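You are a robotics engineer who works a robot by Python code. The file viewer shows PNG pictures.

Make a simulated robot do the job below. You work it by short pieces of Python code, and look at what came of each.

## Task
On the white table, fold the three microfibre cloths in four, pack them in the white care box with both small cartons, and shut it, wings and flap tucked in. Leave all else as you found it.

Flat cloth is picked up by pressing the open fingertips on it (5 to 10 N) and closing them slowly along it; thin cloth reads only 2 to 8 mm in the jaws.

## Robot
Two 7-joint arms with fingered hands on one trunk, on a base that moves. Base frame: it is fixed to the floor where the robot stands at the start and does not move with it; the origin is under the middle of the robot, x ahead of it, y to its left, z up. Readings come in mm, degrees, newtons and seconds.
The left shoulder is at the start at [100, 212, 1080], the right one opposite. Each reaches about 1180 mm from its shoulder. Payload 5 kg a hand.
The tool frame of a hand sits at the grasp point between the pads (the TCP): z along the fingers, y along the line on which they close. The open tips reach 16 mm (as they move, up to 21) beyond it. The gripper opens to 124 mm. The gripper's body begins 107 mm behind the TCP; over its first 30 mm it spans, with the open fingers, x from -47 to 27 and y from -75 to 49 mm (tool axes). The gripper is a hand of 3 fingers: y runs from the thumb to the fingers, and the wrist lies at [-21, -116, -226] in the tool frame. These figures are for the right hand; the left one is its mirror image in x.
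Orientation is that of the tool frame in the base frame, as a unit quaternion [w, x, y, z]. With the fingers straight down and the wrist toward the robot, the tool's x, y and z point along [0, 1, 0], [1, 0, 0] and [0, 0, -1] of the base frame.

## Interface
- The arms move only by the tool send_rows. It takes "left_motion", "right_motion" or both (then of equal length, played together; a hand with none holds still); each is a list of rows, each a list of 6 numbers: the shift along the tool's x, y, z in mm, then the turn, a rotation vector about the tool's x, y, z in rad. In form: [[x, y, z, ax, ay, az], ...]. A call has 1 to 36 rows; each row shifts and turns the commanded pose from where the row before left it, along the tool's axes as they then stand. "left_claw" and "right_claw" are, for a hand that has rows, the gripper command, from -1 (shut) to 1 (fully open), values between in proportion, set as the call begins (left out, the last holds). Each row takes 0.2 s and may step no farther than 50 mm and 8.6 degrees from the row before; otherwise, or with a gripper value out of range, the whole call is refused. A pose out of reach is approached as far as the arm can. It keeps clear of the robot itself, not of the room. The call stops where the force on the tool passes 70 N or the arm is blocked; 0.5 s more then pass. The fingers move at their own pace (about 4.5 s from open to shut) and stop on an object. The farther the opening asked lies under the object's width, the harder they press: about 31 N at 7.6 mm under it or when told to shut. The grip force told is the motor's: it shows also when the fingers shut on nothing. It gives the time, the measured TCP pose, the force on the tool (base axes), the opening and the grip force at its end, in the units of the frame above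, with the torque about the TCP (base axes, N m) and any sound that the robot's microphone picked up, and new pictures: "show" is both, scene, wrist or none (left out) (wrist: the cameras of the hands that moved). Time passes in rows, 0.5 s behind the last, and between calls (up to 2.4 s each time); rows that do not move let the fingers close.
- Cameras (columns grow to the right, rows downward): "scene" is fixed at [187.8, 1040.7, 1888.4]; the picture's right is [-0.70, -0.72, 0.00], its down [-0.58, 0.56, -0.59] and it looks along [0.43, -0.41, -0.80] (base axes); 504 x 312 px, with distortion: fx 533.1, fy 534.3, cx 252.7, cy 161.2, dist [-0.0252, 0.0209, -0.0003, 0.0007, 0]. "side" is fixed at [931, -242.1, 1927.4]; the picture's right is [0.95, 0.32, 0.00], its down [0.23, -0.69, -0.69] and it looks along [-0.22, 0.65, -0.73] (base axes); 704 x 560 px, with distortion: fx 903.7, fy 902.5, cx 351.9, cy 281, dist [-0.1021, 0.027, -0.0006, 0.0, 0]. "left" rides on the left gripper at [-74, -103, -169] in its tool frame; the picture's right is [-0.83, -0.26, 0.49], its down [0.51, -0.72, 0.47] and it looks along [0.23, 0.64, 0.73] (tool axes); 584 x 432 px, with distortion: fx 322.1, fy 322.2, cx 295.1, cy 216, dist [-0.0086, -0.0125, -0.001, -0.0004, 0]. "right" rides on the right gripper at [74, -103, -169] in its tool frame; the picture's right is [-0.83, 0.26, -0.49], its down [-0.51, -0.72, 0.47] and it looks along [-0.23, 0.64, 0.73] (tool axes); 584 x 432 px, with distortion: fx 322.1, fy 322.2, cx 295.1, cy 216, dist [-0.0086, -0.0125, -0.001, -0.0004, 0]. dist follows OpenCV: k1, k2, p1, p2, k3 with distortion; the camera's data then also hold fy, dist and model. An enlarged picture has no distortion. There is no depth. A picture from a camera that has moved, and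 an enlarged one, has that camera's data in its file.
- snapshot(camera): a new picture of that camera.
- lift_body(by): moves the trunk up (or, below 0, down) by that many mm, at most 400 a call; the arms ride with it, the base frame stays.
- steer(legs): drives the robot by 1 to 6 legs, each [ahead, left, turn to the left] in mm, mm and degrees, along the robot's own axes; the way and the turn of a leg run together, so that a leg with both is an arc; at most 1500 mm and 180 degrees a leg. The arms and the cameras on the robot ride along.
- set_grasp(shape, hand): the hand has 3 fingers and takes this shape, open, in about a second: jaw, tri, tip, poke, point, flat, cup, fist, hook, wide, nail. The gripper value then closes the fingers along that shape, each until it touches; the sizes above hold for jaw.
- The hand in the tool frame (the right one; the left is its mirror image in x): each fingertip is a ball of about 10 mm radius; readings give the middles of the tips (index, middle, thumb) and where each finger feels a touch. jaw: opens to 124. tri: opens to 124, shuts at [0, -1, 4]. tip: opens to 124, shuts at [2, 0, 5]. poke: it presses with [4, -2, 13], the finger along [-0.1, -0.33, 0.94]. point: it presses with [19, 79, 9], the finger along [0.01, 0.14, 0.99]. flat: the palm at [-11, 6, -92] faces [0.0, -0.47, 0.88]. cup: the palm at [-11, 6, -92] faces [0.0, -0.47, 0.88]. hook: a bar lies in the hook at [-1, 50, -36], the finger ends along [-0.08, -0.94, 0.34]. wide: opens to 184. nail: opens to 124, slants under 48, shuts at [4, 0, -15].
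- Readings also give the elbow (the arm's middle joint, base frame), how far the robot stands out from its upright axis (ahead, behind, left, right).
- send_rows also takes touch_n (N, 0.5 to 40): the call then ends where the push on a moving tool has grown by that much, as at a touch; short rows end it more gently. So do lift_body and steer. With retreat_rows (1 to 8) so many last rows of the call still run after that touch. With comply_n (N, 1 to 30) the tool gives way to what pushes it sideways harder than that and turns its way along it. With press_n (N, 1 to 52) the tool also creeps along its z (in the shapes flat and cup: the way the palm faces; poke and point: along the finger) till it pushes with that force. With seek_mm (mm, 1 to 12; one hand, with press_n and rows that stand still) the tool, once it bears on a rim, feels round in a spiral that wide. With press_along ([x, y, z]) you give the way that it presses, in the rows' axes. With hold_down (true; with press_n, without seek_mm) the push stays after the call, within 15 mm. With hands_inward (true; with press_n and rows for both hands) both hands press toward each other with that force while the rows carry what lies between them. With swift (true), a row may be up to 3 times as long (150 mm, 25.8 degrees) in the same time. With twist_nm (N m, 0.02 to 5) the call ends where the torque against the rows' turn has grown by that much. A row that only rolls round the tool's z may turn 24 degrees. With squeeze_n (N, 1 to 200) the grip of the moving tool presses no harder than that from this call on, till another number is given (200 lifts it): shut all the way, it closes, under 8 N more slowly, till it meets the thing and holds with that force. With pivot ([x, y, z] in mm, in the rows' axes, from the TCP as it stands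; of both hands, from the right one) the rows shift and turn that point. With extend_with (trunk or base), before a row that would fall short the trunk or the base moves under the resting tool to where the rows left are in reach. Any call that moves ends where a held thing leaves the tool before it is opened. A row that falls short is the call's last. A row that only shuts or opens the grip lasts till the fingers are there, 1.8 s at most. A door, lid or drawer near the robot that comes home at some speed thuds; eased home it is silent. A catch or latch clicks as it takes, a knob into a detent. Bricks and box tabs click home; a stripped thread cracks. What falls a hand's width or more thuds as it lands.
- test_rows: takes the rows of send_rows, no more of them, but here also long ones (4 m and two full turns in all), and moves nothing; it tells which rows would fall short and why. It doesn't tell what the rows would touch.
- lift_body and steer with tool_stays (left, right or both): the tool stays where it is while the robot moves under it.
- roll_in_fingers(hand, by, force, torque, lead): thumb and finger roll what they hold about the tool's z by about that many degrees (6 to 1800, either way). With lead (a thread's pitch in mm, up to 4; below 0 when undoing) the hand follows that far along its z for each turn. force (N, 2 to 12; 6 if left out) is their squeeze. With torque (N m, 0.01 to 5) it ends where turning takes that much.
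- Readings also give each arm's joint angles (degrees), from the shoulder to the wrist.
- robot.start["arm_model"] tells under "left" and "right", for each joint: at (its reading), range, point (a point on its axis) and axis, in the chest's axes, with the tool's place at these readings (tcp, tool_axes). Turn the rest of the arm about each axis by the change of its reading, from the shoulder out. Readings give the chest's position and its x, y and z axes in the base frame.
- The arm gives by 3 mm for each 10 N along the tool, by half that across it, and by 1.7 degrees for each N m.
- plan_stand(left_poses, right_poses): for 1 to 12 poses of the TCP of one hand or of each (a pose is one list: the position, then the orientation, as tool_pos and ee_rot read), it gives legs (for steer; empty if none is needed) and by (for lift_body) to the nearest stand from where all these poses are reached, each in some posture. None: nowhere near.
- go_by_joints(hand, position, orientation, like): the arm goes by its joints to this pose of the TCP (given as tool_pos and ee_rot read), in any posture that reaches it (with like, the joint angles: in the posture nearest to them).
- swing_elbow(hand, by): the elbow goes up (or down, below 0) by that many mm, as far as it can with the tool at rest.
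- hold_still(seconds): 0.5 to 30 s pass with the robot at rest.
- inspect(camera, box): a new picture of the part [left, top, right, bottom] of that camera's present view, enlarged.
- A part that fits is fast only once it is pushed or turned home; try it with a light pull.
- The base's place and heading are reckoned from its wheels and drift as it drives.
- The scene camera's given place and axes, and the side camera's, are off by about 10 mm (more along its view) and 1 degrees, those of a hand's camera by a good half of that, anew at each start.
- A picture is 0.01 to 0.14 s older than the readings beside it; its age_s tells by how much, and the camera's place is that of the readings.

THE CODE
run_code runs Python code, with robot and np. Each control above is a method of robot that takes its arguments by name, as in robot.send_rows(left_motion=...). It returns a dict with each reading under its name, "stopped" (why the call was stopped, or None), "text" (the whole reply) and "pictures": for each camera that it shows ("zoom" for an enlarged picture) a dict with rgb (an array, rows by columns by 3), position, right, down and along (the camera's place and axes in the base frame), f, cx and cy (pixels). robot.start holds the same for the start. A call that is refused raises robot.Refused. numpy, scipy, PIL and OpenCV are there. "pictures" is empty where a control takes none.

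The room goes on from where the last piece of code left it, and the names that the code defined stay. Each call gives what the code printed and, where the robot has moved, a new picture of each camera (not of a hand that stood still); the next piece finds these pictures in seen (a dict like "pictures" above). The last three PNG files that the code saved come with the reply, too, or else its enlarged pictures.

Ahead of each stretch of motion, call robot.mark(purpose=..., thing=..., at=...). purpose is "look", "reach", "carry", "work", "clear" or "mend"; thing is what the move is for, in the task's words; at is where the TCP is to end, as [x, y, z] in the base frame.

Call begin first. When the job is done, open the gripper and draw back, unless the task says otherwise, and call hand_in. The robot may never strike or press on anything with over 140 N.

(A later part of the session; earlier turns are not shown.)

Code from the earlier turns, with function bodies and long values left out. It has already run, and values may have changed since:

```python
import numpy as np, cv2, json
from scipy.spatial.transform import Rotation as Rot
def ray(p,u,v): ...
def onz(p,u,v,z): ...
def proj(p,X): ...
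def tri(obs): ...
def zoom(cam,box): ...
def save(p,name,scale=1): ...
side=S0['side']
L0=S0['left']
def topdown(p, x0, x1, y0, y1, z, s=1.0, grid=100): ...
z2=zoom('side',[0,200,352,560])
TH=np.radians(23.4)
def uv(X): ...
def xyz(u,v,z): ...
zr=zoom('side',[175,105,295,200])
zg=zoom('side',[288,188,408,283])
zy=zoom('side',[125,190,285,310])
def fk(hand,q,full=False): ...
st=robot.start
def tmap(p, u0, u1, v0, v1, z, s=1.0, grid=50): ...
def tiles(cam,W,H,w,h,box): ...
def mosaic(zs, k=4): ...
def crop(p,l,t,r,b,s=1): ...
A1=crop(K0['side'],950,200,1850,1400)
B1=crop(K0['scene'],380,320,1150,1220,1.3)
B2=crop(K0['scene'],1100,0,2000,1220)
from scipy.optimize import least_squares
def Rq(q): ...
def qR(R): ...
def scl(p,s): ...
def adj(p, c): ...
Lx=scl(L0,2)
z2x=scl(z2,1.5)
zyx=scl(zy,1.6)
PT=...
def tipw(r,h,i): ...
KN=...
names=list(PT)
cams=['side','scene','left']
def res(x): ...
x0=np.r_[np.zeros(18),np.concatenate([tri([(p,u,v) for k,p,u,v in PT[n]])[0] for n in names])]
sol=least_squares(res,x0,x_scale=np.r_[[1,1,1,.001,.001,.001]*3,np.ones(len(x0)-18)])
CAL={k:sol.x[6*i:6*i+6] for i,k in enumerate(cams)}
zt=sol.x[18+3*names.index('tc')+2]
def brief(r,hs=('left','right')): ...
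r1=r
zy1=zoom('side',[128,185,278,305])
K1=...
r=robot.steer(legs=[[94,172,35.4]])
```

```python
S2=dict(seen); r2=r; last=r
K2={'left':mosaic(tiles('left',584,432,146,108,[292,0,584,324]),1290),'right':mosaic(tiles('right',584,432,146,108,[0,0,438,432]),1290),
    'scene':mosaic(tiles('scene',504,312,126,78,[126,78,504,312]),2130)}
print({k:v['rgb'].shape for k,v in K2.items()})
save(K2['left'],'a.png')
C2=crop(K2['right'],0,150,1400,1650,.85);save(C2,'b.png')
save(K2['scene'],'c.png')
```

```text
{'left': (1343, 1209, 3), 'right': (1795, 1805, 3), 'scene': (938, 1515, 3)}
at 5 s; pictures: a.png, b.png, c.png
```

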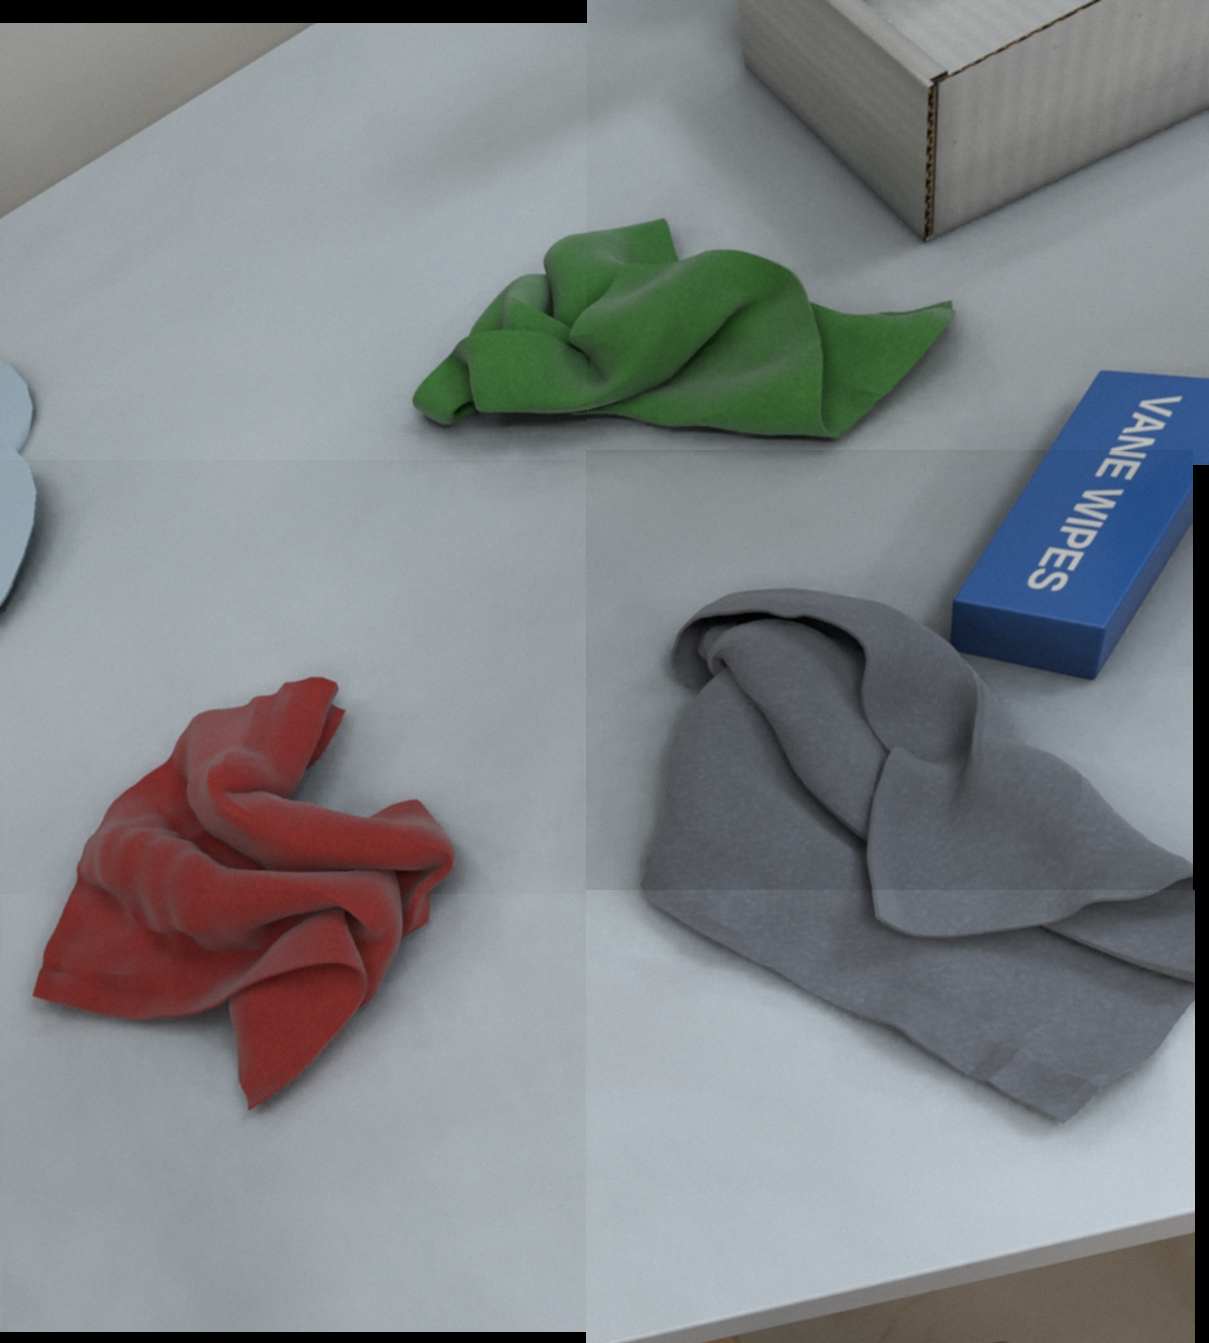

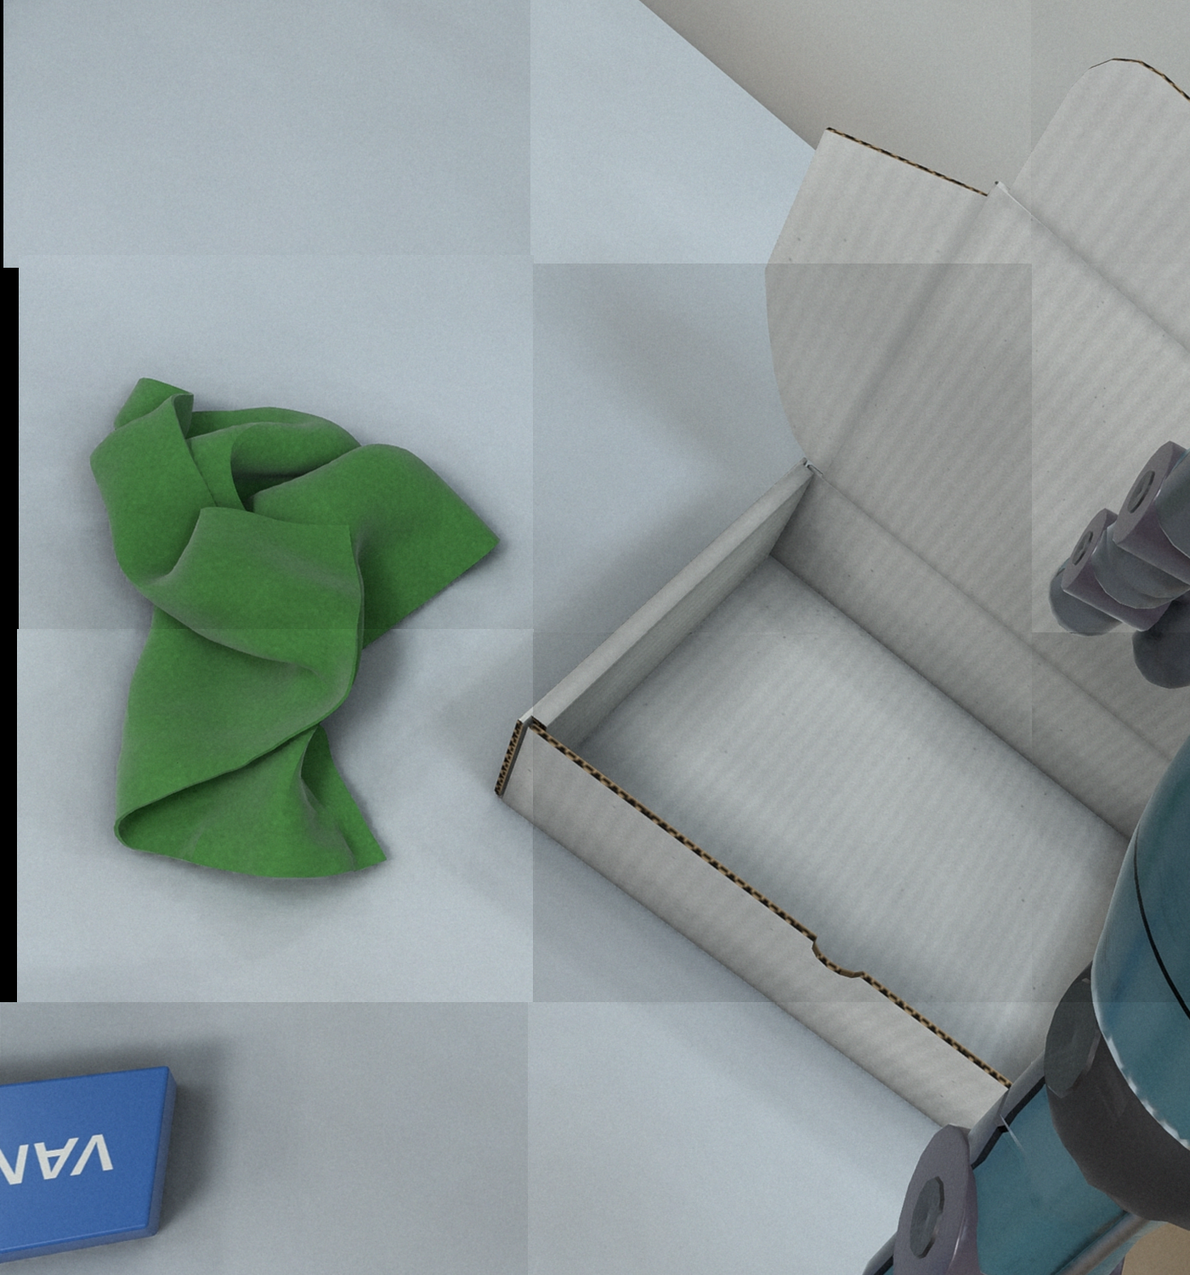

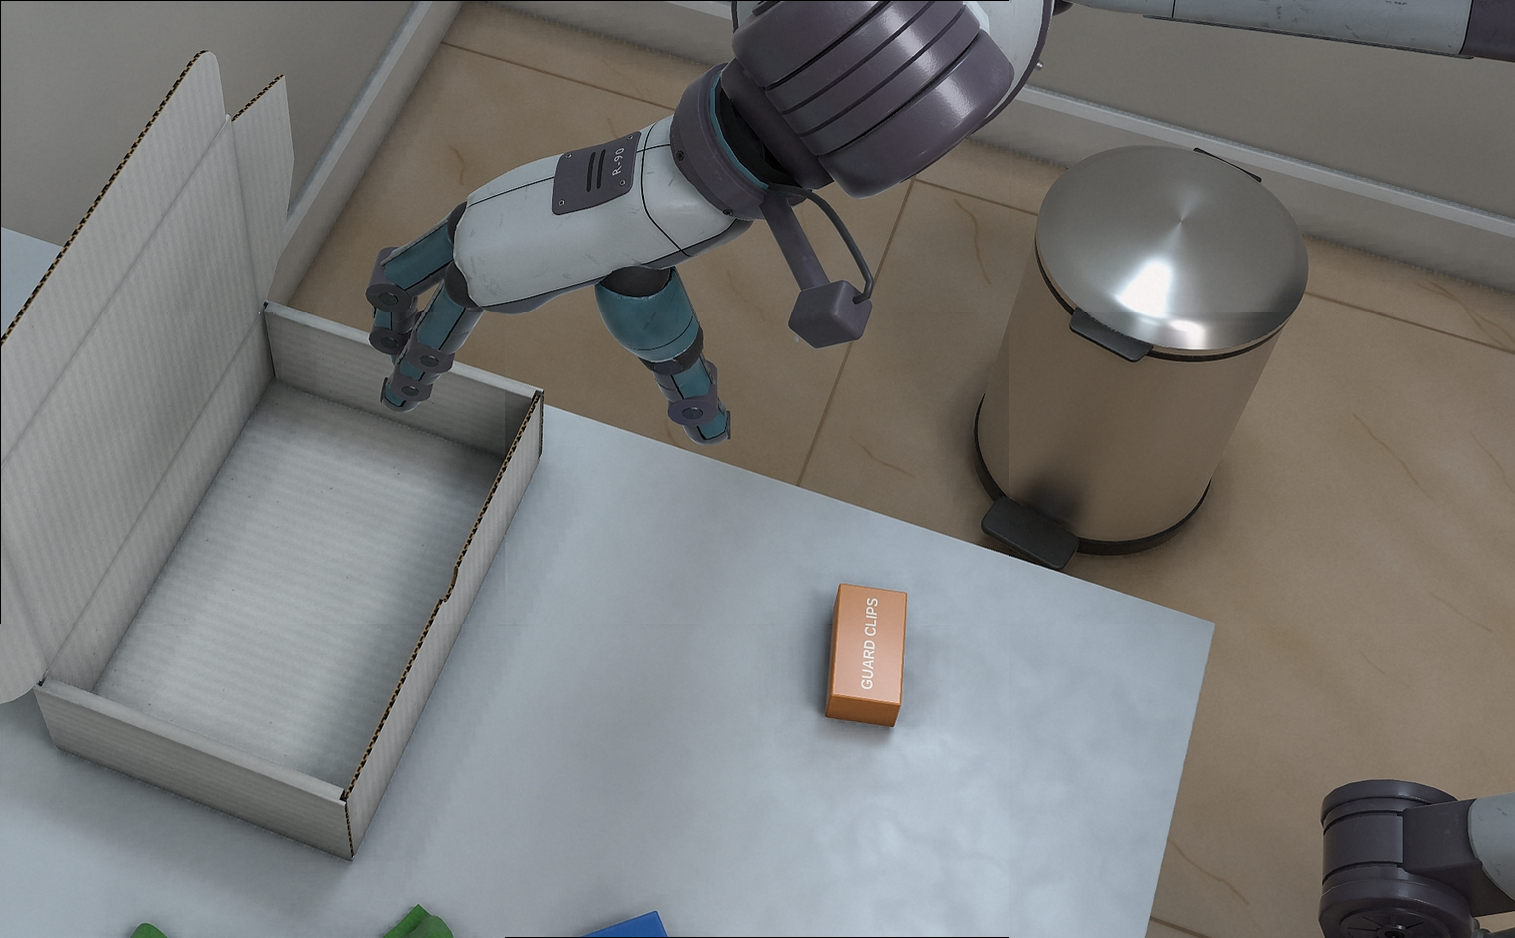

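```python
KL=K2['left'];KS=K2['scene'];zgx=scl(zg,1.6);zrx=scl(zr,1.6);zy1x=scl(zy1,1.6)
PT2={n:[(('left0' if k=='left' else k),p,u,v) for k,p,u,v in o] for n,o in PT.items()}
def add(n,*o): PT2.setdefault(n,[]).extend(o)
add('fft',('left',KL,937,77),('right',C2,534,722));add('ffb',('left',KL,926,240),('right',C2,499,795))
add('fbt',('right',C2,807,463));add('fw',('right',C2,828,129));add('fc',('right',C2,998,183))
add('b1',('side',zy1x,766,449),('left',KL,953,601));add('b2',('side',zy1x,624,545),('left',KL,1103,628))
add('b3',('side',zy1x,941,782),('right',C2,153,1234),('scene',KS,656,912));add('b4',('side',zy1x,1082,681),('left',KL,1101,371),('right',C2,168,1067))
add('b2b',('side',zy1x,637,630),('left',KL,1095,678))
add('G2',('side',zgx,347,868),('left',KL,951,302),('right',C2,385,858),('scene',KS,418,906))
add('G1',('side',zgx,740,348),('right',C2,349,525))
add('G3',('side',zgx,1025,553),('left',KL,665,219),('right',C2,498,541))
add('R1',('side',zrx,90,435),('left',KL,251,1108));add('R2',('side',zrx,493,152),('left',KL,34,995))
add('R3',('side',zrx,945,668),('left',KL,345,710));add('R4',('side',zrx,638,742),('left',KL,416,800))
add('Y2',('side',zy1x,325,271),('left',KL,878,915))
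add('t0',('scene',KS,1215,624),('side',side,91,466))
add('o1',('scene',KS,832,694));add('o2',('scene',KS,900,703));add('o3',('scene',KS,840,584));add('o4',('scene',KS,907,592))
KN2=[(k,p,u,v,X,0) for k,p,u,v,X in KN]+[('scene',KS,708,426,tipw(r2,'right',2),1),('scene',KS,400,393,tipw(r2,'right',0),1)]
KN2+=[('side',zy1x,100,12,tipw(r1,'left',2),0),('side',zy1x,778,215,tipw(r1,'left',0),0)]
def bundle(PT2,KN2,extra=None):
    names=list(PT2);cams=['side','scene','left','right'];N0=24+3+9
    def res(x):
        c={k:x[6*i:6*i+6] for i,k in enumerate(cams)};dr=x[24:27];off={'left':x[27:30],'right':x[30:33],'left0':x[33:36]}
        P={n:x[N0+3*i:N0+3+3*i] for i,n in enumerate(names)};r=[]
        Rd=Rot.from_rotvec([0,0,dr[2]]).as_matrix();td=np.array([dr[0],dr[1],0])
        for k in cams:
            s=.6 if k in('left','right') else 1
            r+=list(c[k][:3]/(np.array([7,7,12])*s))+list(c[k][3:]/(np.radians(.7)*s))
        r+=[dr[0]/4,dr[1]/4,dr[2]/np.radians(.5)]+list(x[27:36]/2)
        def e(k,p,u,v,X,sig):
            o,d=ray(adj(p,c['left' if k=='left0' else k]),u,v)
            if k in off:o=o+off[k]
            if k=='left0': o=Rd@o+td;d=Rd@d
            w=X-o;return list((w-d*(w@d))/sig)
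        for n in names:
            for k,p,u,v in PT2[n]: r+=e(k,p,u,v,P[n],1.0)
        for k,p,u,v,X,new in KN2: r+=e(k,p,u,v,X if new else Rd@X+td,3.5)
        r+=[(P['nft'][2]-P['fft'][2]),(P['nbt'][2]-P['fbt'][2]),(P['nft'][2]-P['nbt'][2])/2,(P['nc'][2]-P['fc'][2])]
        r+=[(P[o][2]-P['tc'][2]) for o in('nfb','ffb','b2b','t0')]
        r+=[(P['o1'][2]-P[o][2]) for o in('o2','o3','o4')]+[(P['b1'][2]-P[o][2]) for o in('b2','b3','b4')]
        if extra: r+=extra(P)
        return np.array(r)
    x0=np.r_[np.zeros(N0),np.concatenate([tri([(p,u,v) for k,p,u,v in PT2[n]])[0] for n in names])]
    sol=least_squares(res,x0,x_scale=np.r_[[1,1,1,.001,.001,.001]*4,1,1,.001,np.ones(len(x0)-27)],loss='soft_l1')
    return sol,{k:sol.x[6*i:6*i+6] for i,k in enumerate(cams)},{n:sol.x[N0+3*i:N0+3+3*i] for i,n in enumerate(names)}
sol,CAL,W=bundle(PT2,KN2)
print(sol.cost,{k:(v[:3],np.degrees(v[3:]).round(2).tolist()) for k,v in CAL.items()},sol.x[24:26],np.degrees(sol.x[26]),sol.x[27:36])
T0=W['t0'][:2].copy();d=W['tc']-W['t0'];TH=np.arctan2(d[1],d[0]);Uv=np.array([np.cos(TH),np.sin(TH)]); Vv=np.array([-np.sin(TH),np.cos(TH)])
print(T0,np.degrees(TH))
for n,X in W.items(): print(n,uv(X),tri([(adj(p,CAL[k]),u,v) for k,p,u,v in PT2[n] if k!='left0'])[1] if len([1 for o in PT2[n] if o[0]!='left0'])>1 else '')
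brief(r2)
```

```text
32.52023115047875 {'side': (array([-5.5,  1.2,  9.6]), [-0.28, -0.11, -0.42]), 'scene': (array([ 1.2, -3.1,  6.2]), [0.84, 0.39, -0.02]), 'left': (array([-0.5,  1.9,  4.8]), [0.3, 0.14, -0.05]), 'right': (array([ 1.2, -1.5,  5.9]), [-0.2, 0.61, 1.4])} [-3.3 -0.2] 0.05039204988668428 [-0.2 -0.8 -0.7  0.5  0.2  0.   0.6  0.9  0.3]
[344.2 294.4] 23.924092160712302
nft [413.   42.9 857.3] [0.4, 0.4]
fft [412.1 322.7 857.2] [1.2, 0.5, 1.9, 0.7]
nbt [592.1  44.3 856.9] [0.1, 0.1]
fbt [591.5 323.2 857.3] [0.1, 0.1, 0.1]
nw [ 594.   -10.4 1004.3] [0.0, 0.0]
fw [ 593.2  376.9 1005.3] [0.8, 0.2, 0.9]
nc [ 593.6   53.3 1033. ] [0.4, 0.4]
fc [ 593.1  313.6 1032.9] [0.2, 0.1, 0.3]
nfb [411.8  40.6 785.7] [0.3, 0.3]
ffb [410.9 326.  785.1] [0.8, 0.8, 1.1, 1.0]
tc [886.    0.  784.2] [1.0, 1.0]
o1 [196.  145.4 810.8] [0.3, 1.6, 1.4]
o2 [157.7 136.6 811.1] [0.4, 0.4, 0.5]
o3 [211.9  73.9 810.7] [0.3, 0.3]
o4 [174.2  65.3 811. ] [0.6, 0.6]
b1 [205.4 413.1 812.2] [0.3, 0.3]
b2 [172.9 384.1 812.2] [0.4, 0.4]
b3 [244.6 302.4 812.3] [0.9, 1.6, 0.9]
b4 [277.  331.8 812.1] [0.2, 0.4, 0.4]
b2b [172.9 383.6 784.3] [0.4, 0.4]
G2 [366.5 337.6 787.7] [0.3, 0.5, 0.5, 0.3]
G1 [448.1 434.5 820.5] [0.2, 0.2]
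G3 [498.6 403.2 792.7] [0.9, 0.7, 1.3]
R1 [112.5 706.4 793.2] [0.5, 0.5]
R2 [197.7 793.2 797. ] [0.6, 0.6]
R3 [290.8 622.5 787. ] [0.7, 0.7]
R4 [227.8 606.4 786.3] [1.7, 1.7]
Y2 [ 99.9 483.9 811.8] [0.7, 0.7]
t0 [  0.    0.  783.4] [0.6, 0.6]
t 4.7 stopped None
left uvz [ -28.2  669.  1092.4] yaw 11.2 F [-0.1, -0.4, -0.1] w 123.5 g 0.1 elbow [-440.1  650.9  988.1] q [7.9, 57.8, 65.8, 129.9, 79.4, -102.5, 10.1]
right uvz [ 349.1  193.6 1080.2] yaw 11.4 F [0.4, -0.2, -0.1] w 123.8 g 0.1 elbow [ 249.1 -224.7 1070. ] q [100.0, 21.2, -54.2, 114.9, 42.5, -113.4, 65.5]
at 5 s; pictures: none, as the robot has not moved
```

```python
ZT=784.
def cal(cam,p): return adj(p,CAL[cam])
def Z(cam,box): return cal(cam,zoom(cam,box))
def P3(u,v,z): return xyz(u,v,z)
def at(p,a,b,z): return uv(onz(p,a,b,z))
def T3(*obs):
    X,e=tri(obs); return uv(X),e
gR=cal('right',C2);gL=cal('left',KL);gS=cal('side',zgx)
a=tmap(gR,280,540,290,580,790,3,20);b=tmap(gR,280,540,290,580,818,3,20)
save(np.hstack([a,b]),'a.png')
# points along the top edge
def epi(p,a,b,q,zs=(784,800,820,840)):
    return [(z,proj(q,onz(p,a,b,z))[0].round(0).tolist()) for z in zs]
print('ridge',T3((gS,570,228),(gR,205,509)))
print('loop',T3((gS,100,585),(gR,117,825),(gL,828,425)))
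print(epi(gR,352,690,gS),epi(gR,320,722,gS),epi(gR,358,590,gS),epi(gR,280,520,gS))
print(epi(gR,300,600,gL),epi(gR,349,525,gL))
save(Z('right',[10,130,150,300]),'b.png',2)
save(Z('left',[385,35,535,115]),'c.png',2)
```

```text
ridge (array([418.6, 469.1, 821.4]), [0.5, 0.5])
loop (array([324.2, 404.5, 796.8]), [1.1, 0.2, 1.0])
[(784, [558.0, 644.0]), (800, [529.0, 605.0]), (820, [491.0, 555.0]), (840, [452.0, 505.0])] [(784, [469.0, 657.0]), (800, [441.0, 617.0]), (820, [406.0, 567.0]), (840, [370.0, 516.0])] [(784, [725.0, 518.0]), (800, [691.0, 483.0]), (820, [649.0, 438.0]), (840, [605.0, 392.0])] [(784, [725.0, 365.0]), (800, [692.0, 335.0]), (820, [650.0, 295.0]), (840, [607.0, 255.0])]
[(784, [652.0, 349.0]), (800, [668.0, 322.0]), (820, [690.0, 287.0]), (840, [713.0, 248.0])] [(784, [593.0, 320.0]), (800, [608.0, 295.0]), (820, [629.0, 261.0]), (840, [652.0, 225.0])]
at 5 s; pictures: a.png, b.png, c.png
```

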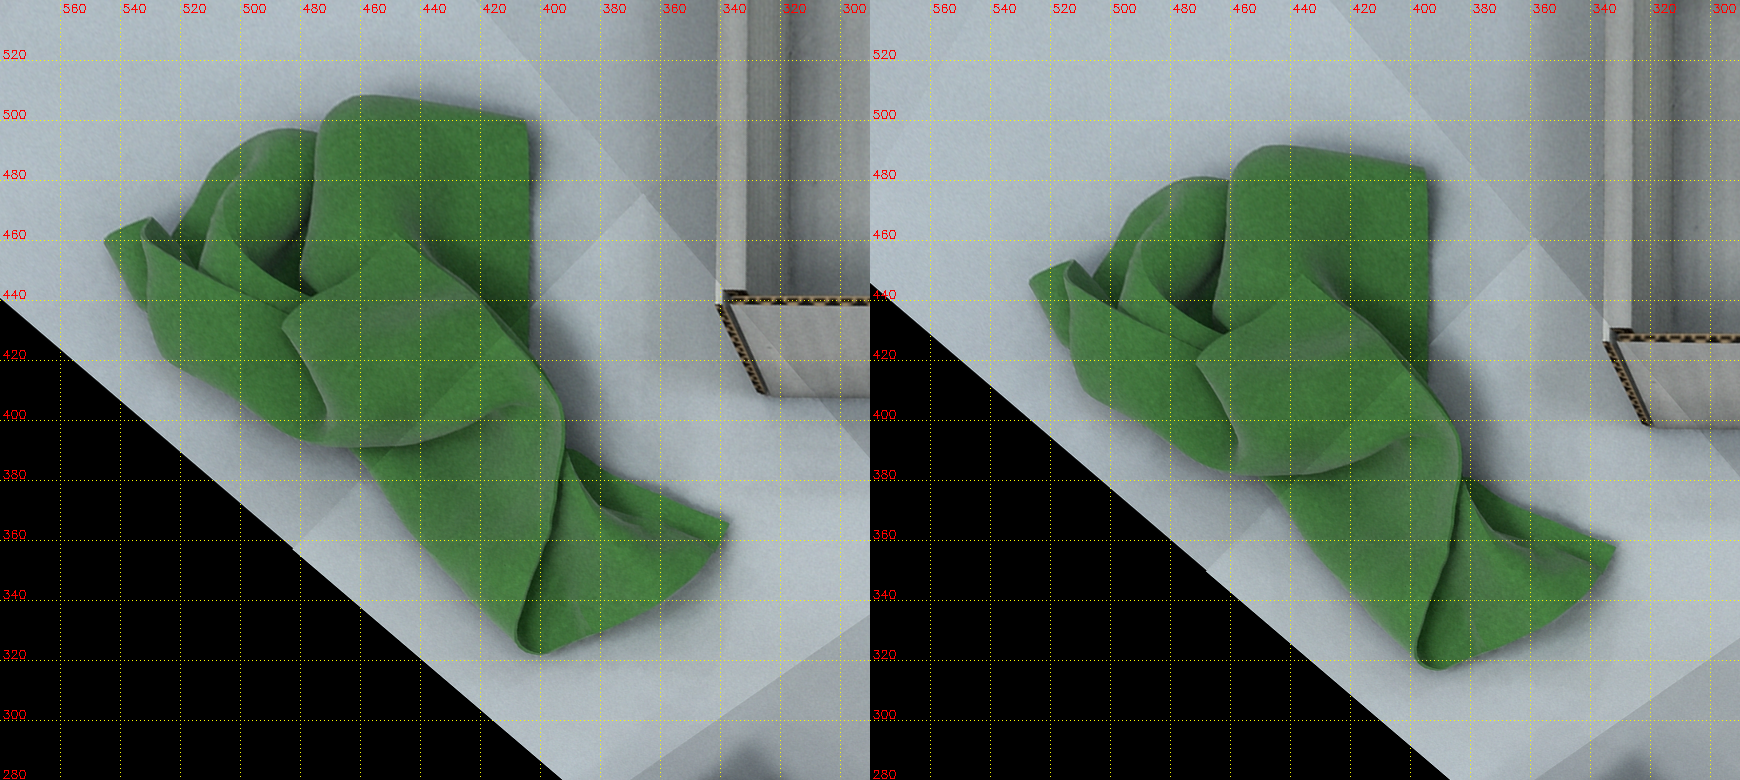

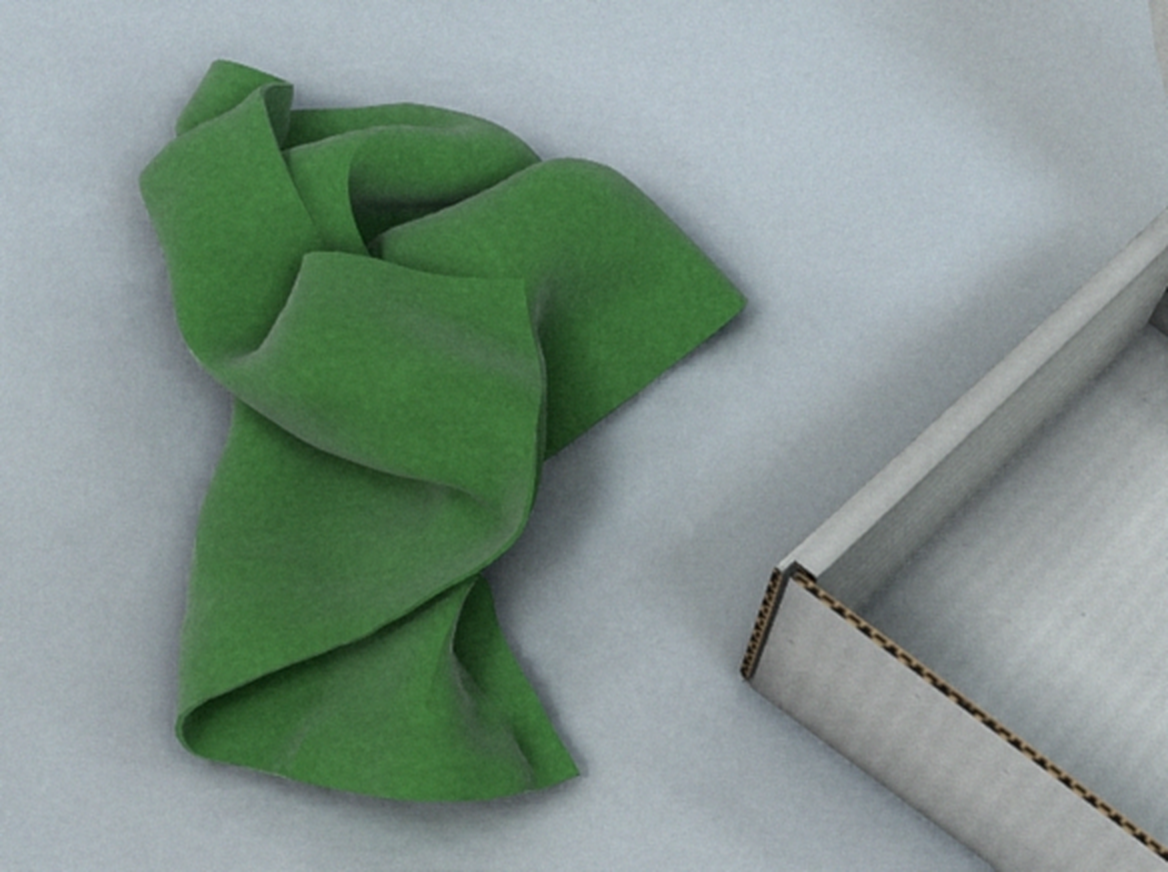

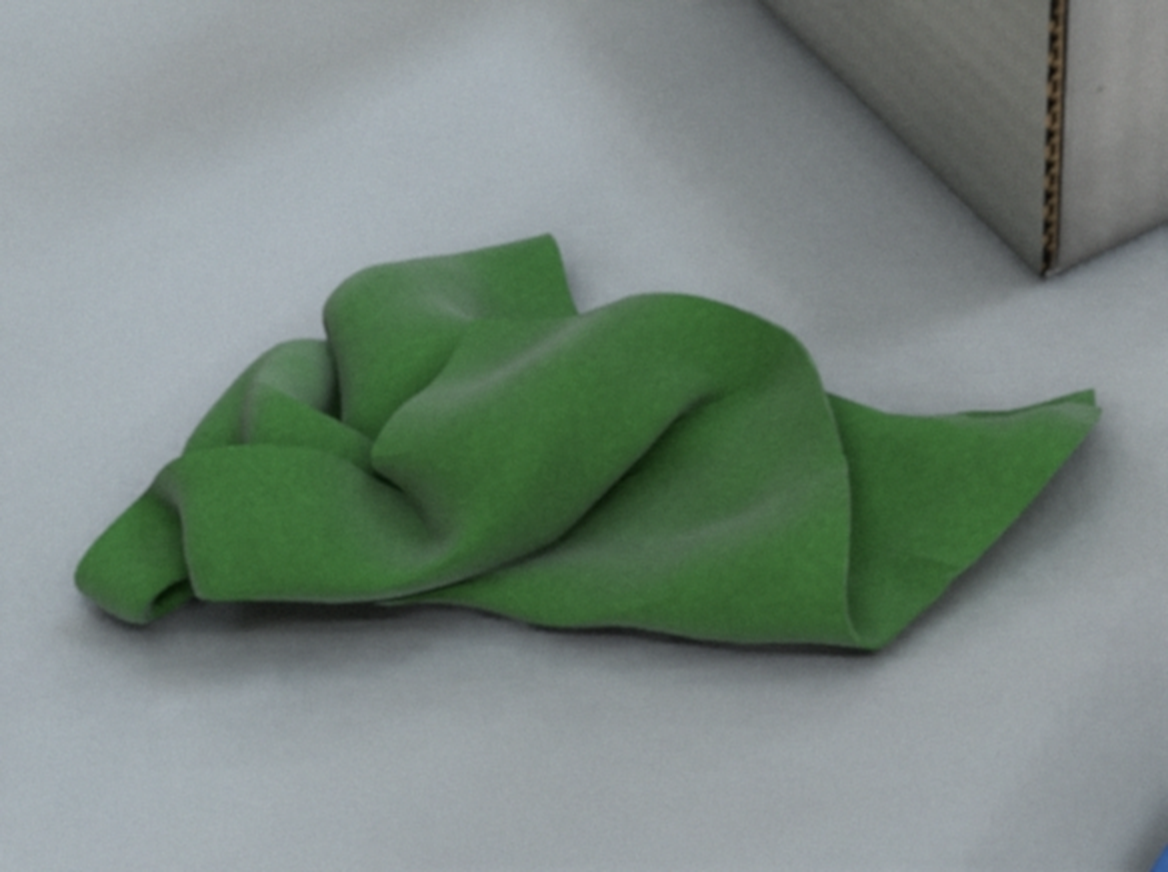

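```python
from scipy.interpolate import CubicSpline,PchipInterpolator
from scipy.spatial.transform import RotationSpline,Slerp
RD=np.array([[0,1,0],[1,0,0],[0,0,-1.]])
def ori(yaw,pitch=0,roll=0):
    # yaw from the table's u axis; pitch>0: fingers point ahead; roll>0: fingers point to the hand's left
    return (Rot.from_euler('z',TH+np.radians(yaw))*Rot.from_euler('y',-np.radians(pitch))*Rot.from_euler('x',np.radians(roll))).as_matrix()@RD
def ypr(R):
    e=Rot.from_matrix(R@RD.T).as_euler('ZYX',degrees=True);return np.array([(e[0]-np.degrees(TH)+180)%360-180,-e[1],e[2]])
def pose(u,v,z,yaw,pitch=0,roll=0): return (xyz(u,v,z),ori(yaw,pitch,roll))
def cur(h): return (np.array(last[h+'_tool_pos'],float),Rq(last[h+'_ee_rot']))
def claw(w): return float(np.clip(2*w/124-1,-1,1))
def sample(ps,ts,n,ease=True):
    P=np.array([p[0] for p in ps]);Rs=Rot.from_matrix(np.array([p[1] for p in ps]))
    s=np.linspace(0,1,n+1)
    if ease:
        a=.22;vm=1/(1-a)
        s=np.where(s<a,vm*s*s/(2*a),np.where(s>1-a,1-vm*(1-s)**2/(2*a),vm*(s-a/2)))
    s=np.clip(s,0,1)
    PP=PchipInterpolator(ts,P)(s) if len(ps)>2 else P[0]+s[:,None]*(P[1]-P[0])
    RR=Slerp(ts,Rs)(s).as_matrix()
    return list(zip(PP,RR))
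def torows(seq):
    return [list(map(float,np.r_[a[1].T@(b[0]-a[0]),Rot.from_matrix(a[1].T@b[1]).as_rotvec()])) for a,b in zip(seq[:-1],seq[1:])]
def plan(L=None,R=None,step=35,astep=6.5,n=None,ease=True,ts=None):
    W_={h:[cur(h)]+list(w) for h,w in(('left',L),('right',R)) if w is not None}
    D={h:np.array([max(np.linalg.norm(b[0]-a[0])/step,np.degrees(Rot.from_matrix(a[1].T@b[1]).magnitude())/astep,1e-3) for a,b in zip(w[:-1],w[1:])]) for h,w in W_.items()}
    if len(D)==2 and len(D['left'])==len(D['right']):
        m=np.maximum(D['left'],D['right']);D={h:m for h in D}
    if n is None: n=max(2,int(np.ceil(max(d.sum() for d in D.values())*(1.3 if ease else 1))))
    while True:
        seqs={h:sample(w,(np.r_[0,np.cumsum(D[h])]/D[h].sum()) if ts is None else ts,n,ease) for h,w in W_.items()}
        rows={h:torows(s) for h,s in seqs.items()}
        if all(np.linalg.norm(r[:3])<49 and np.linalg.norm(r[3:])<np.radians(8.4) for rr in rows.values() for r in rr): return rows,seqs
        n+=1
def test(L=None,R=None,**k):
    rows,_=plan(L,R,**k);t=robot.test_rows(**{h+'_motion':r[:36] for h,r in rows.items()});print(len(next(iter(rows.values()))),'rows:',t['text'][:700]);return t
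LOG=[]
def brief(r,hs=('left','right')):
    print('t',r['t'],'stopped',r['stopped'])
    for h in hs:
        if h+'_tool_pos' in r:
            print(h,'uvz',uv(r[h+'_tool_pos']),'ypr',ypr(Rq(r[h+'_ee_rot'])),'F',r[h+'_wrist_force'],'w',r[h+'_gripper_width'],'g',r[h+'_grasp_force'],'elb',uv(r[h+'_elbow']).round(0),'q',np.round(r[h+'_joint angles']).astype(int).tolist())
    std=('_tool_pos','_ee_rot','_wrist_force','_ft_torque','_gripper_width','_grasp_force','_shape','_fingertips','_joint angles','_elbow')
    for ln in r['text'].split('\n'):
        k=ln.split(':')[0]
        if not(k.endswith(std) or k in('t','trunk travel left (down, up)','robot x, y, heading','stands out','chest position','chest axes')): print('  >',ln)
def send(**k):
    global last
    r=robot.send_rows(**k);last=r;LOG.append(r);brief(r,[h for h in('left','right') if h+'_motion' in k]);return r
def go(L=None,R=None,wl=None,wr=None,step=35,astep=6.5,n=None,ease=True,ts=None,hold=0,**k):
    rows,_=plan(L,R,step,astep,n,ease,ts)
    rows={h:r+[[0.]*6]*hold for h,r in rows.items()}
    N=len(next(iter(rows.values())))
    for i in range(0,N,36):
        kk=dict(k);kk.update({h+'_motion':r[i:i+36] for h,r in rows.items()})
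        if wl is not None:kk['left_claw']=claw(wl)
        if wr is not None:kk['right_claw']=claw(wr)
        r=send(**kk)
        if r['stopped']:break
    return r
def mark(p,thing,u,v,z): robot.mark(purpose=p,thing=thing,at=[float(a) for a in xyz(u,v,z)])
Lw=[pose(120,560,1080,0)]
Rw=[pose(358,345,960,62),pose(362,359,850,80)]
t=test(Lw,Rw);print(t.keys())
```

```text
15 rows: every row is in reach
left fingertips at the last pose, as now bent (base frame): [[296.0, 875.0, 1076.0], [285.0, 898.0, 1075.0], [161.0, 825.0, 1078.0]]
right fingertips at the last pose, as now bent (base frame): [[504.0, 835.0, 846.0], [528.0, 842.0, 845.0], [547.0, 699.0, 848.0]]
dict_keys(['stopped', 'text', 'every row is in reach', 'left fingertips at the last pose, as now bent (base frame)', 'right fingertips at the last pose, as now bent (base frame)', 'pictures'])
at 5 s; pictures: scene, side
```

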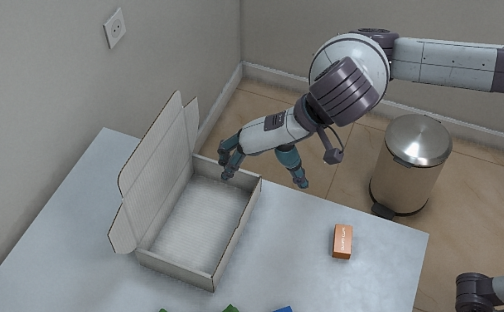

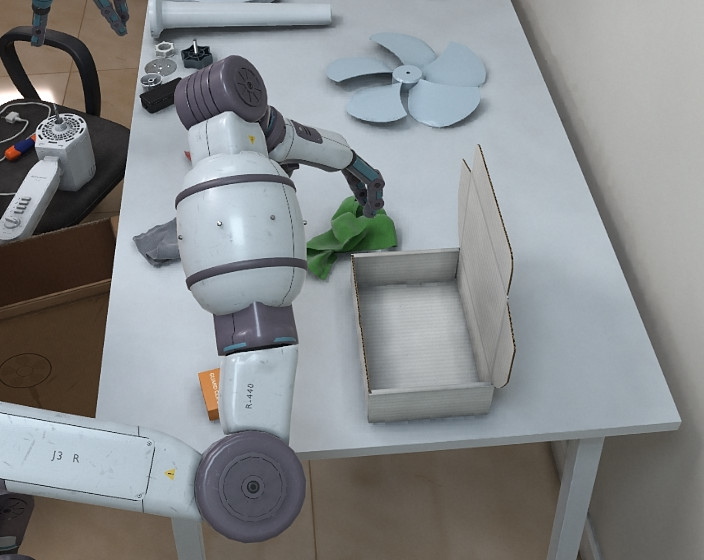

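```python
mark('reach','green microfibre cloth',362,359,799)
r=go(Lw,Rw,wl=50,wr=32)
print(r['right_fingertips'])
save(Z('right',[120,120,420,420]),'a.png',1.5)
```

```text
t 8.1 stopped None
left uvz [ 120.   559.2 1080.5] ypr [0.2 0.1 0.2] F [0.3, 0.0, 0.0] w 49.6 g 0.0 elb [-381.  715. 1134.] q [8, 79, 44, 130, 81, -78, 23]
right uvz [361.6 357.8 850.2] ypr [79.9 -0.2  0.1] F [0.4, -0.5, 0.2] w 31.9 g 0.2 elb [ 225. -173.  998.] q [92, 15, -67, 88, 65, -66, -4]
  > left joints allow a turn about the tool's z of: [200.0, -140.0]
  > right joints allow a turn about the tool's z of: [180.0, -160.0]
[[7.6, 25.2, 5.5], [-15.2, 26.2, 4.9], [-0.3, -27.5, 2.0]]
at 8 s; pictures: scene, right, left, side, a.png
```

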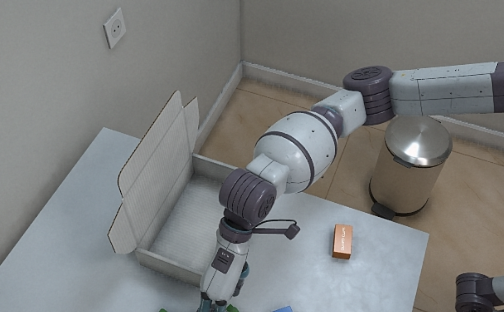

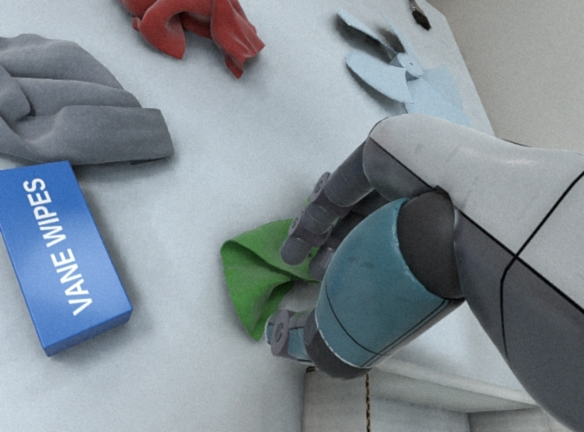

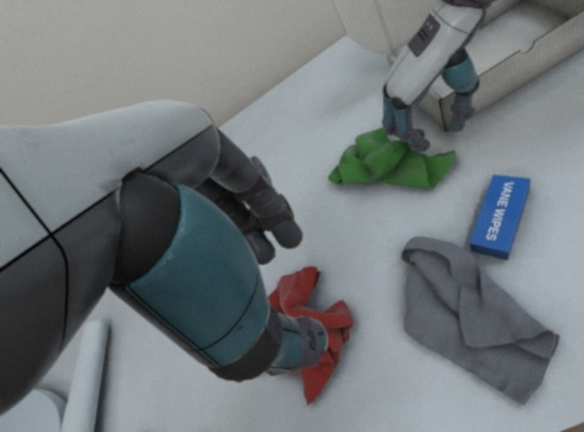

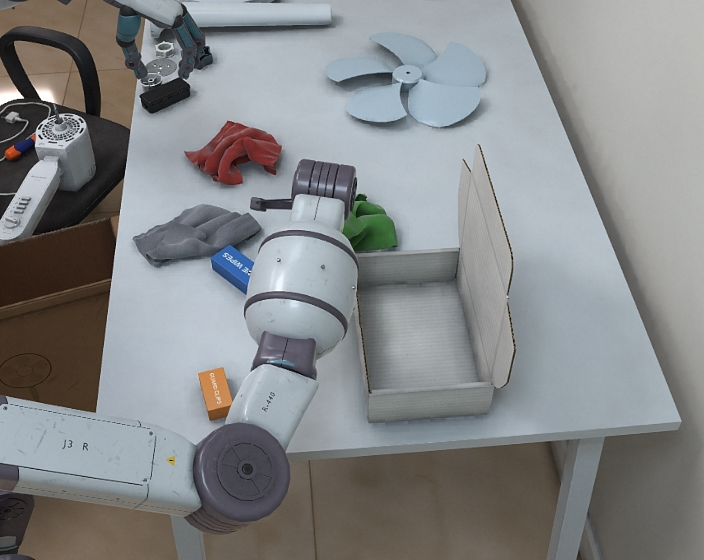

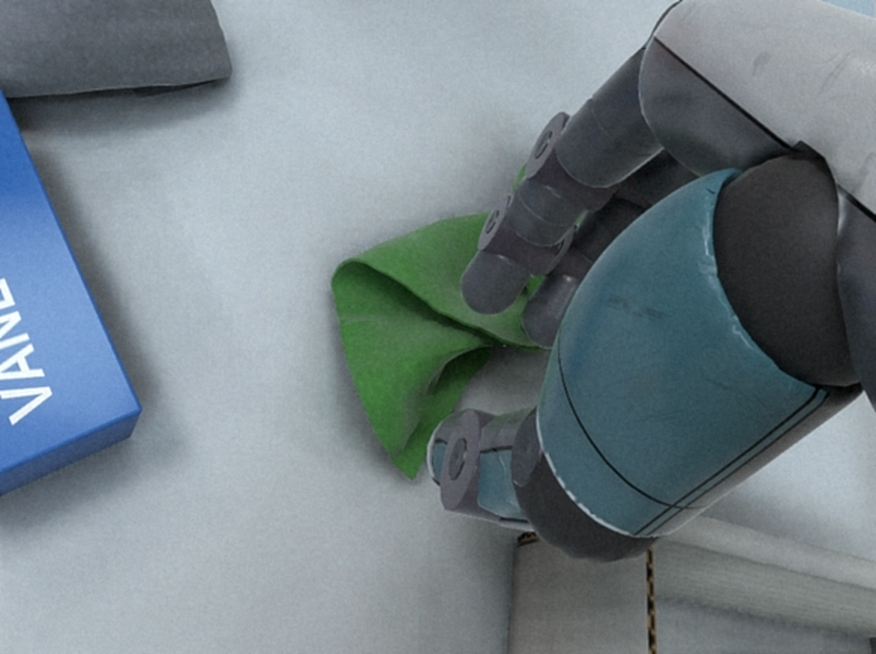

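```python
zz=scl(Z('right',[120,120,420,420]),1.5)
print('G2',at(zz,413,478,787),'b3 top',at(zz,140,409,812))
r=go(R=[pose(362,355,808,84,5)],wr=26,step=20)
r=send(right_motion=[[0.]*6]*6,press_n=6)
print(r['right_fingertips'],[uv(tipw(r,'right',i)) for i in range(3)])
save(Z('right',[200,200,400,400]),'a.png',1.5)
save(Z('left',[350,100,500,220]),'b.png',1.5)
```

```text
G2 [363.7 337.9 787. ] b3 top [274.6 332.3 812. ]
t 9.3 stopped None
right uvz [362.1 355.5 807.5] ypr [83.9  5.1 -0.1] F [0.1, -0.2, 0.1] w 26.4 g 0.0 elb [ 208. -190.  965.] q [87, 16, -66, 87, 67, -59, -13]
  > right joints allow a turn about the tool's z of: [180.0, -150.0]
t 10.6 stopped None
right uvz [362.  356.2 798.2] ypr [83.8  5.  -0.1] F [0.9, -1.3, 7.1] w 27.0 g 0.1 elb [ 205. -189.  961.] q [87, 16, -67, 86, 66, -58, -14]
  > left_mean force: [0.02, -0.05, -0.05]
  > right_mean force: [0.46, -0.47, 1.01]
  > right_touch: [-, -, [4.5, -28.3, 15.5]]
  > right joints allow a turn about the tool's z of: [120.0, -150.0]
[[7.7, 21.9, 5.0], [-15.3, 21.8, 5.1], [-1.0, -23.9, 3.7]] [array([356.8, 379.1, 795.1]), array([379.6, 376.6, 795. ]), array([360.5, 332.7, 792.4])]
at 11 s; pictures: scene, right, side, a.png, b.png
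```

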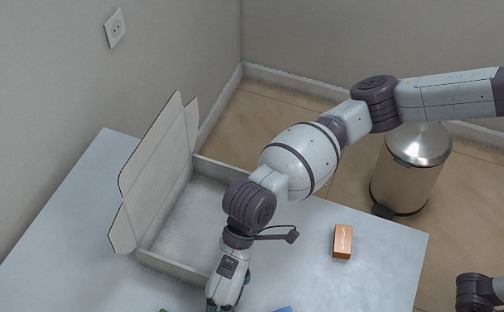

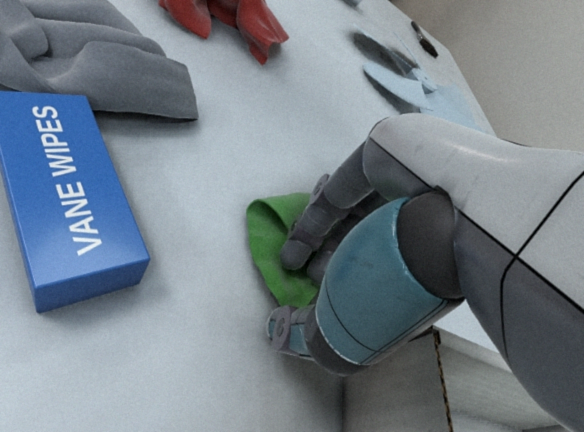

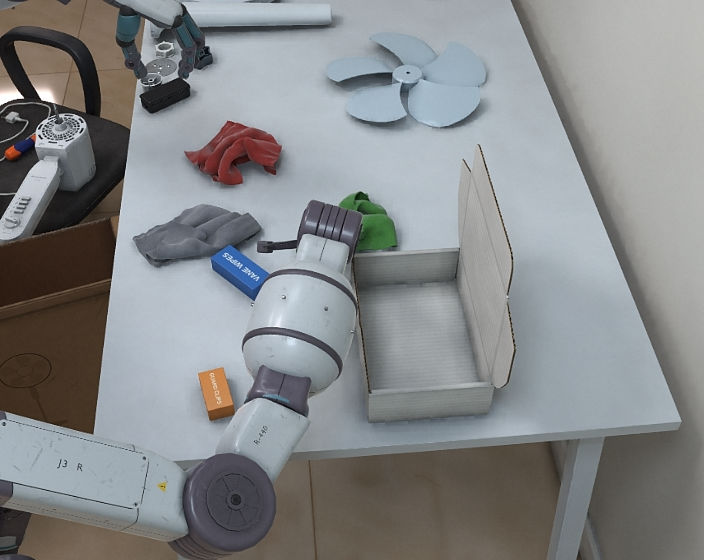

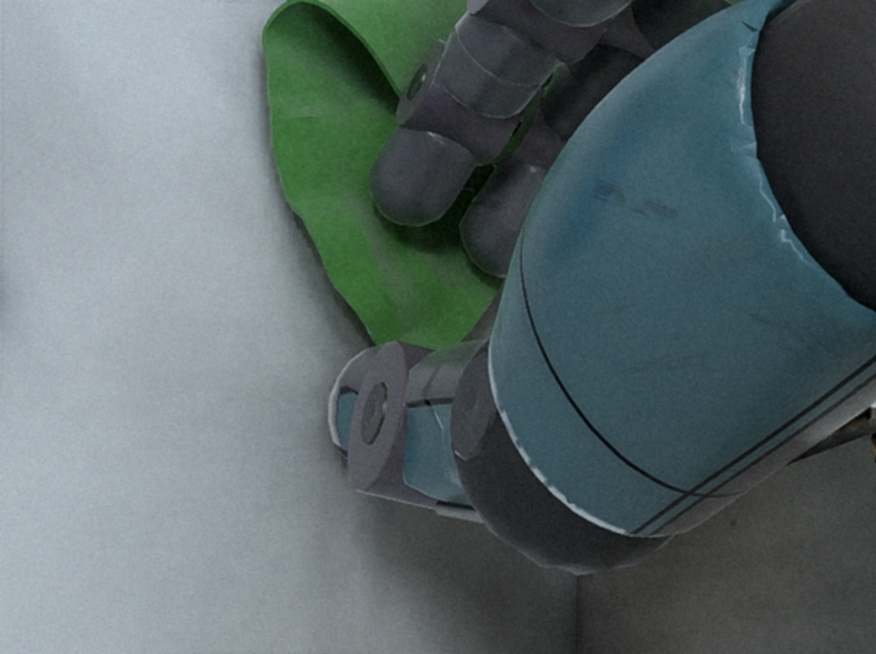

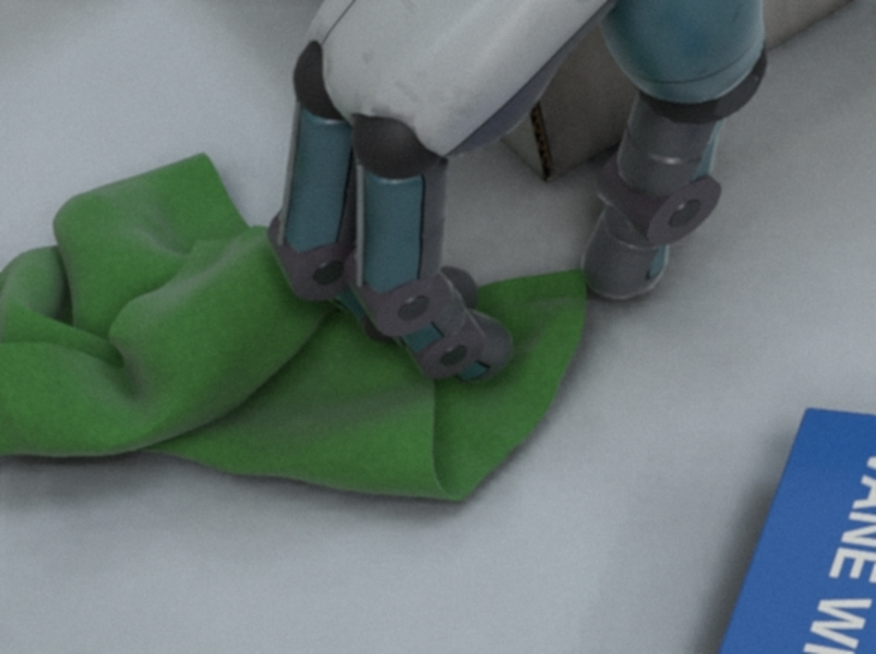

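```python
p=uv(cur('right')[0])
r=go(R=[pose(p[0],p[1],p[2]-1.2,84,2)],n=2,hold=3,press_n=7)
print([uv(tipw(r,'right',i)) for i in range(3)])
r=send(right_motion=[[0.]*6]*9,press_n=7,right_claw=-1)
print(r['right_fingertips'],[uv(tipw(r,'right',i)) for i in range(3)])
save(Z('right',[200,200,400,400]),'a.png',1.5)
save(Z('left',[350,100,500,220]),'b.png',1.5)
```

```text
t 11.9 stopped None
right uvz [361.6 356.6 797.2] ypr [84.4  2.   0.1] F [0.8, -0.4, 7.2] w 24.6 g 0.1 elb [ 211. -178.  969.] q [88, 15, -68, 85, 67, -61, -14]
  > left_mean force: [0.06, -0.05, -0.14]
  > right_mean force: [0.71, -0.8, 6.79]
  > right_touch: [-, -, [4.1, -28.2, 17.2]]
  > right joints allow a turn about the tool's z of: [180.0, -150.0]
[array([356.1, 379.3, 793. ]), array([379. , 376.9, 792.8]), array([359.7, 334. , 792.1])]
t 15.5 stopped None
right uvz [362.1 356.8 796. ] ypr [84.3  2.3  0.1] F [1.4, -0.6, 7.1] w 0.0 g 31.5 elb [ 210. -178.  967.] q [88, 15, -67, 85, 67, -60, -14]
  > left_mean force: [0.03, 0.03, 0.04]
  > right_mean force: [1.18, -0.88, 6.49]
  > right joints allow a turn about the tool's z of: [180.0, -150.0]
[[9.5, 3.7, 4.2], [-13.9, -1.5, 2.4], [0.8, -5.7, 2.5]] [array([353. , 361.6, 792. ]), array([375.8, 354. , 793.5]), array([360.7, 351.3, 793.3])]
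at 16 s; pictures: scene, right, side, a.png, b.png
```

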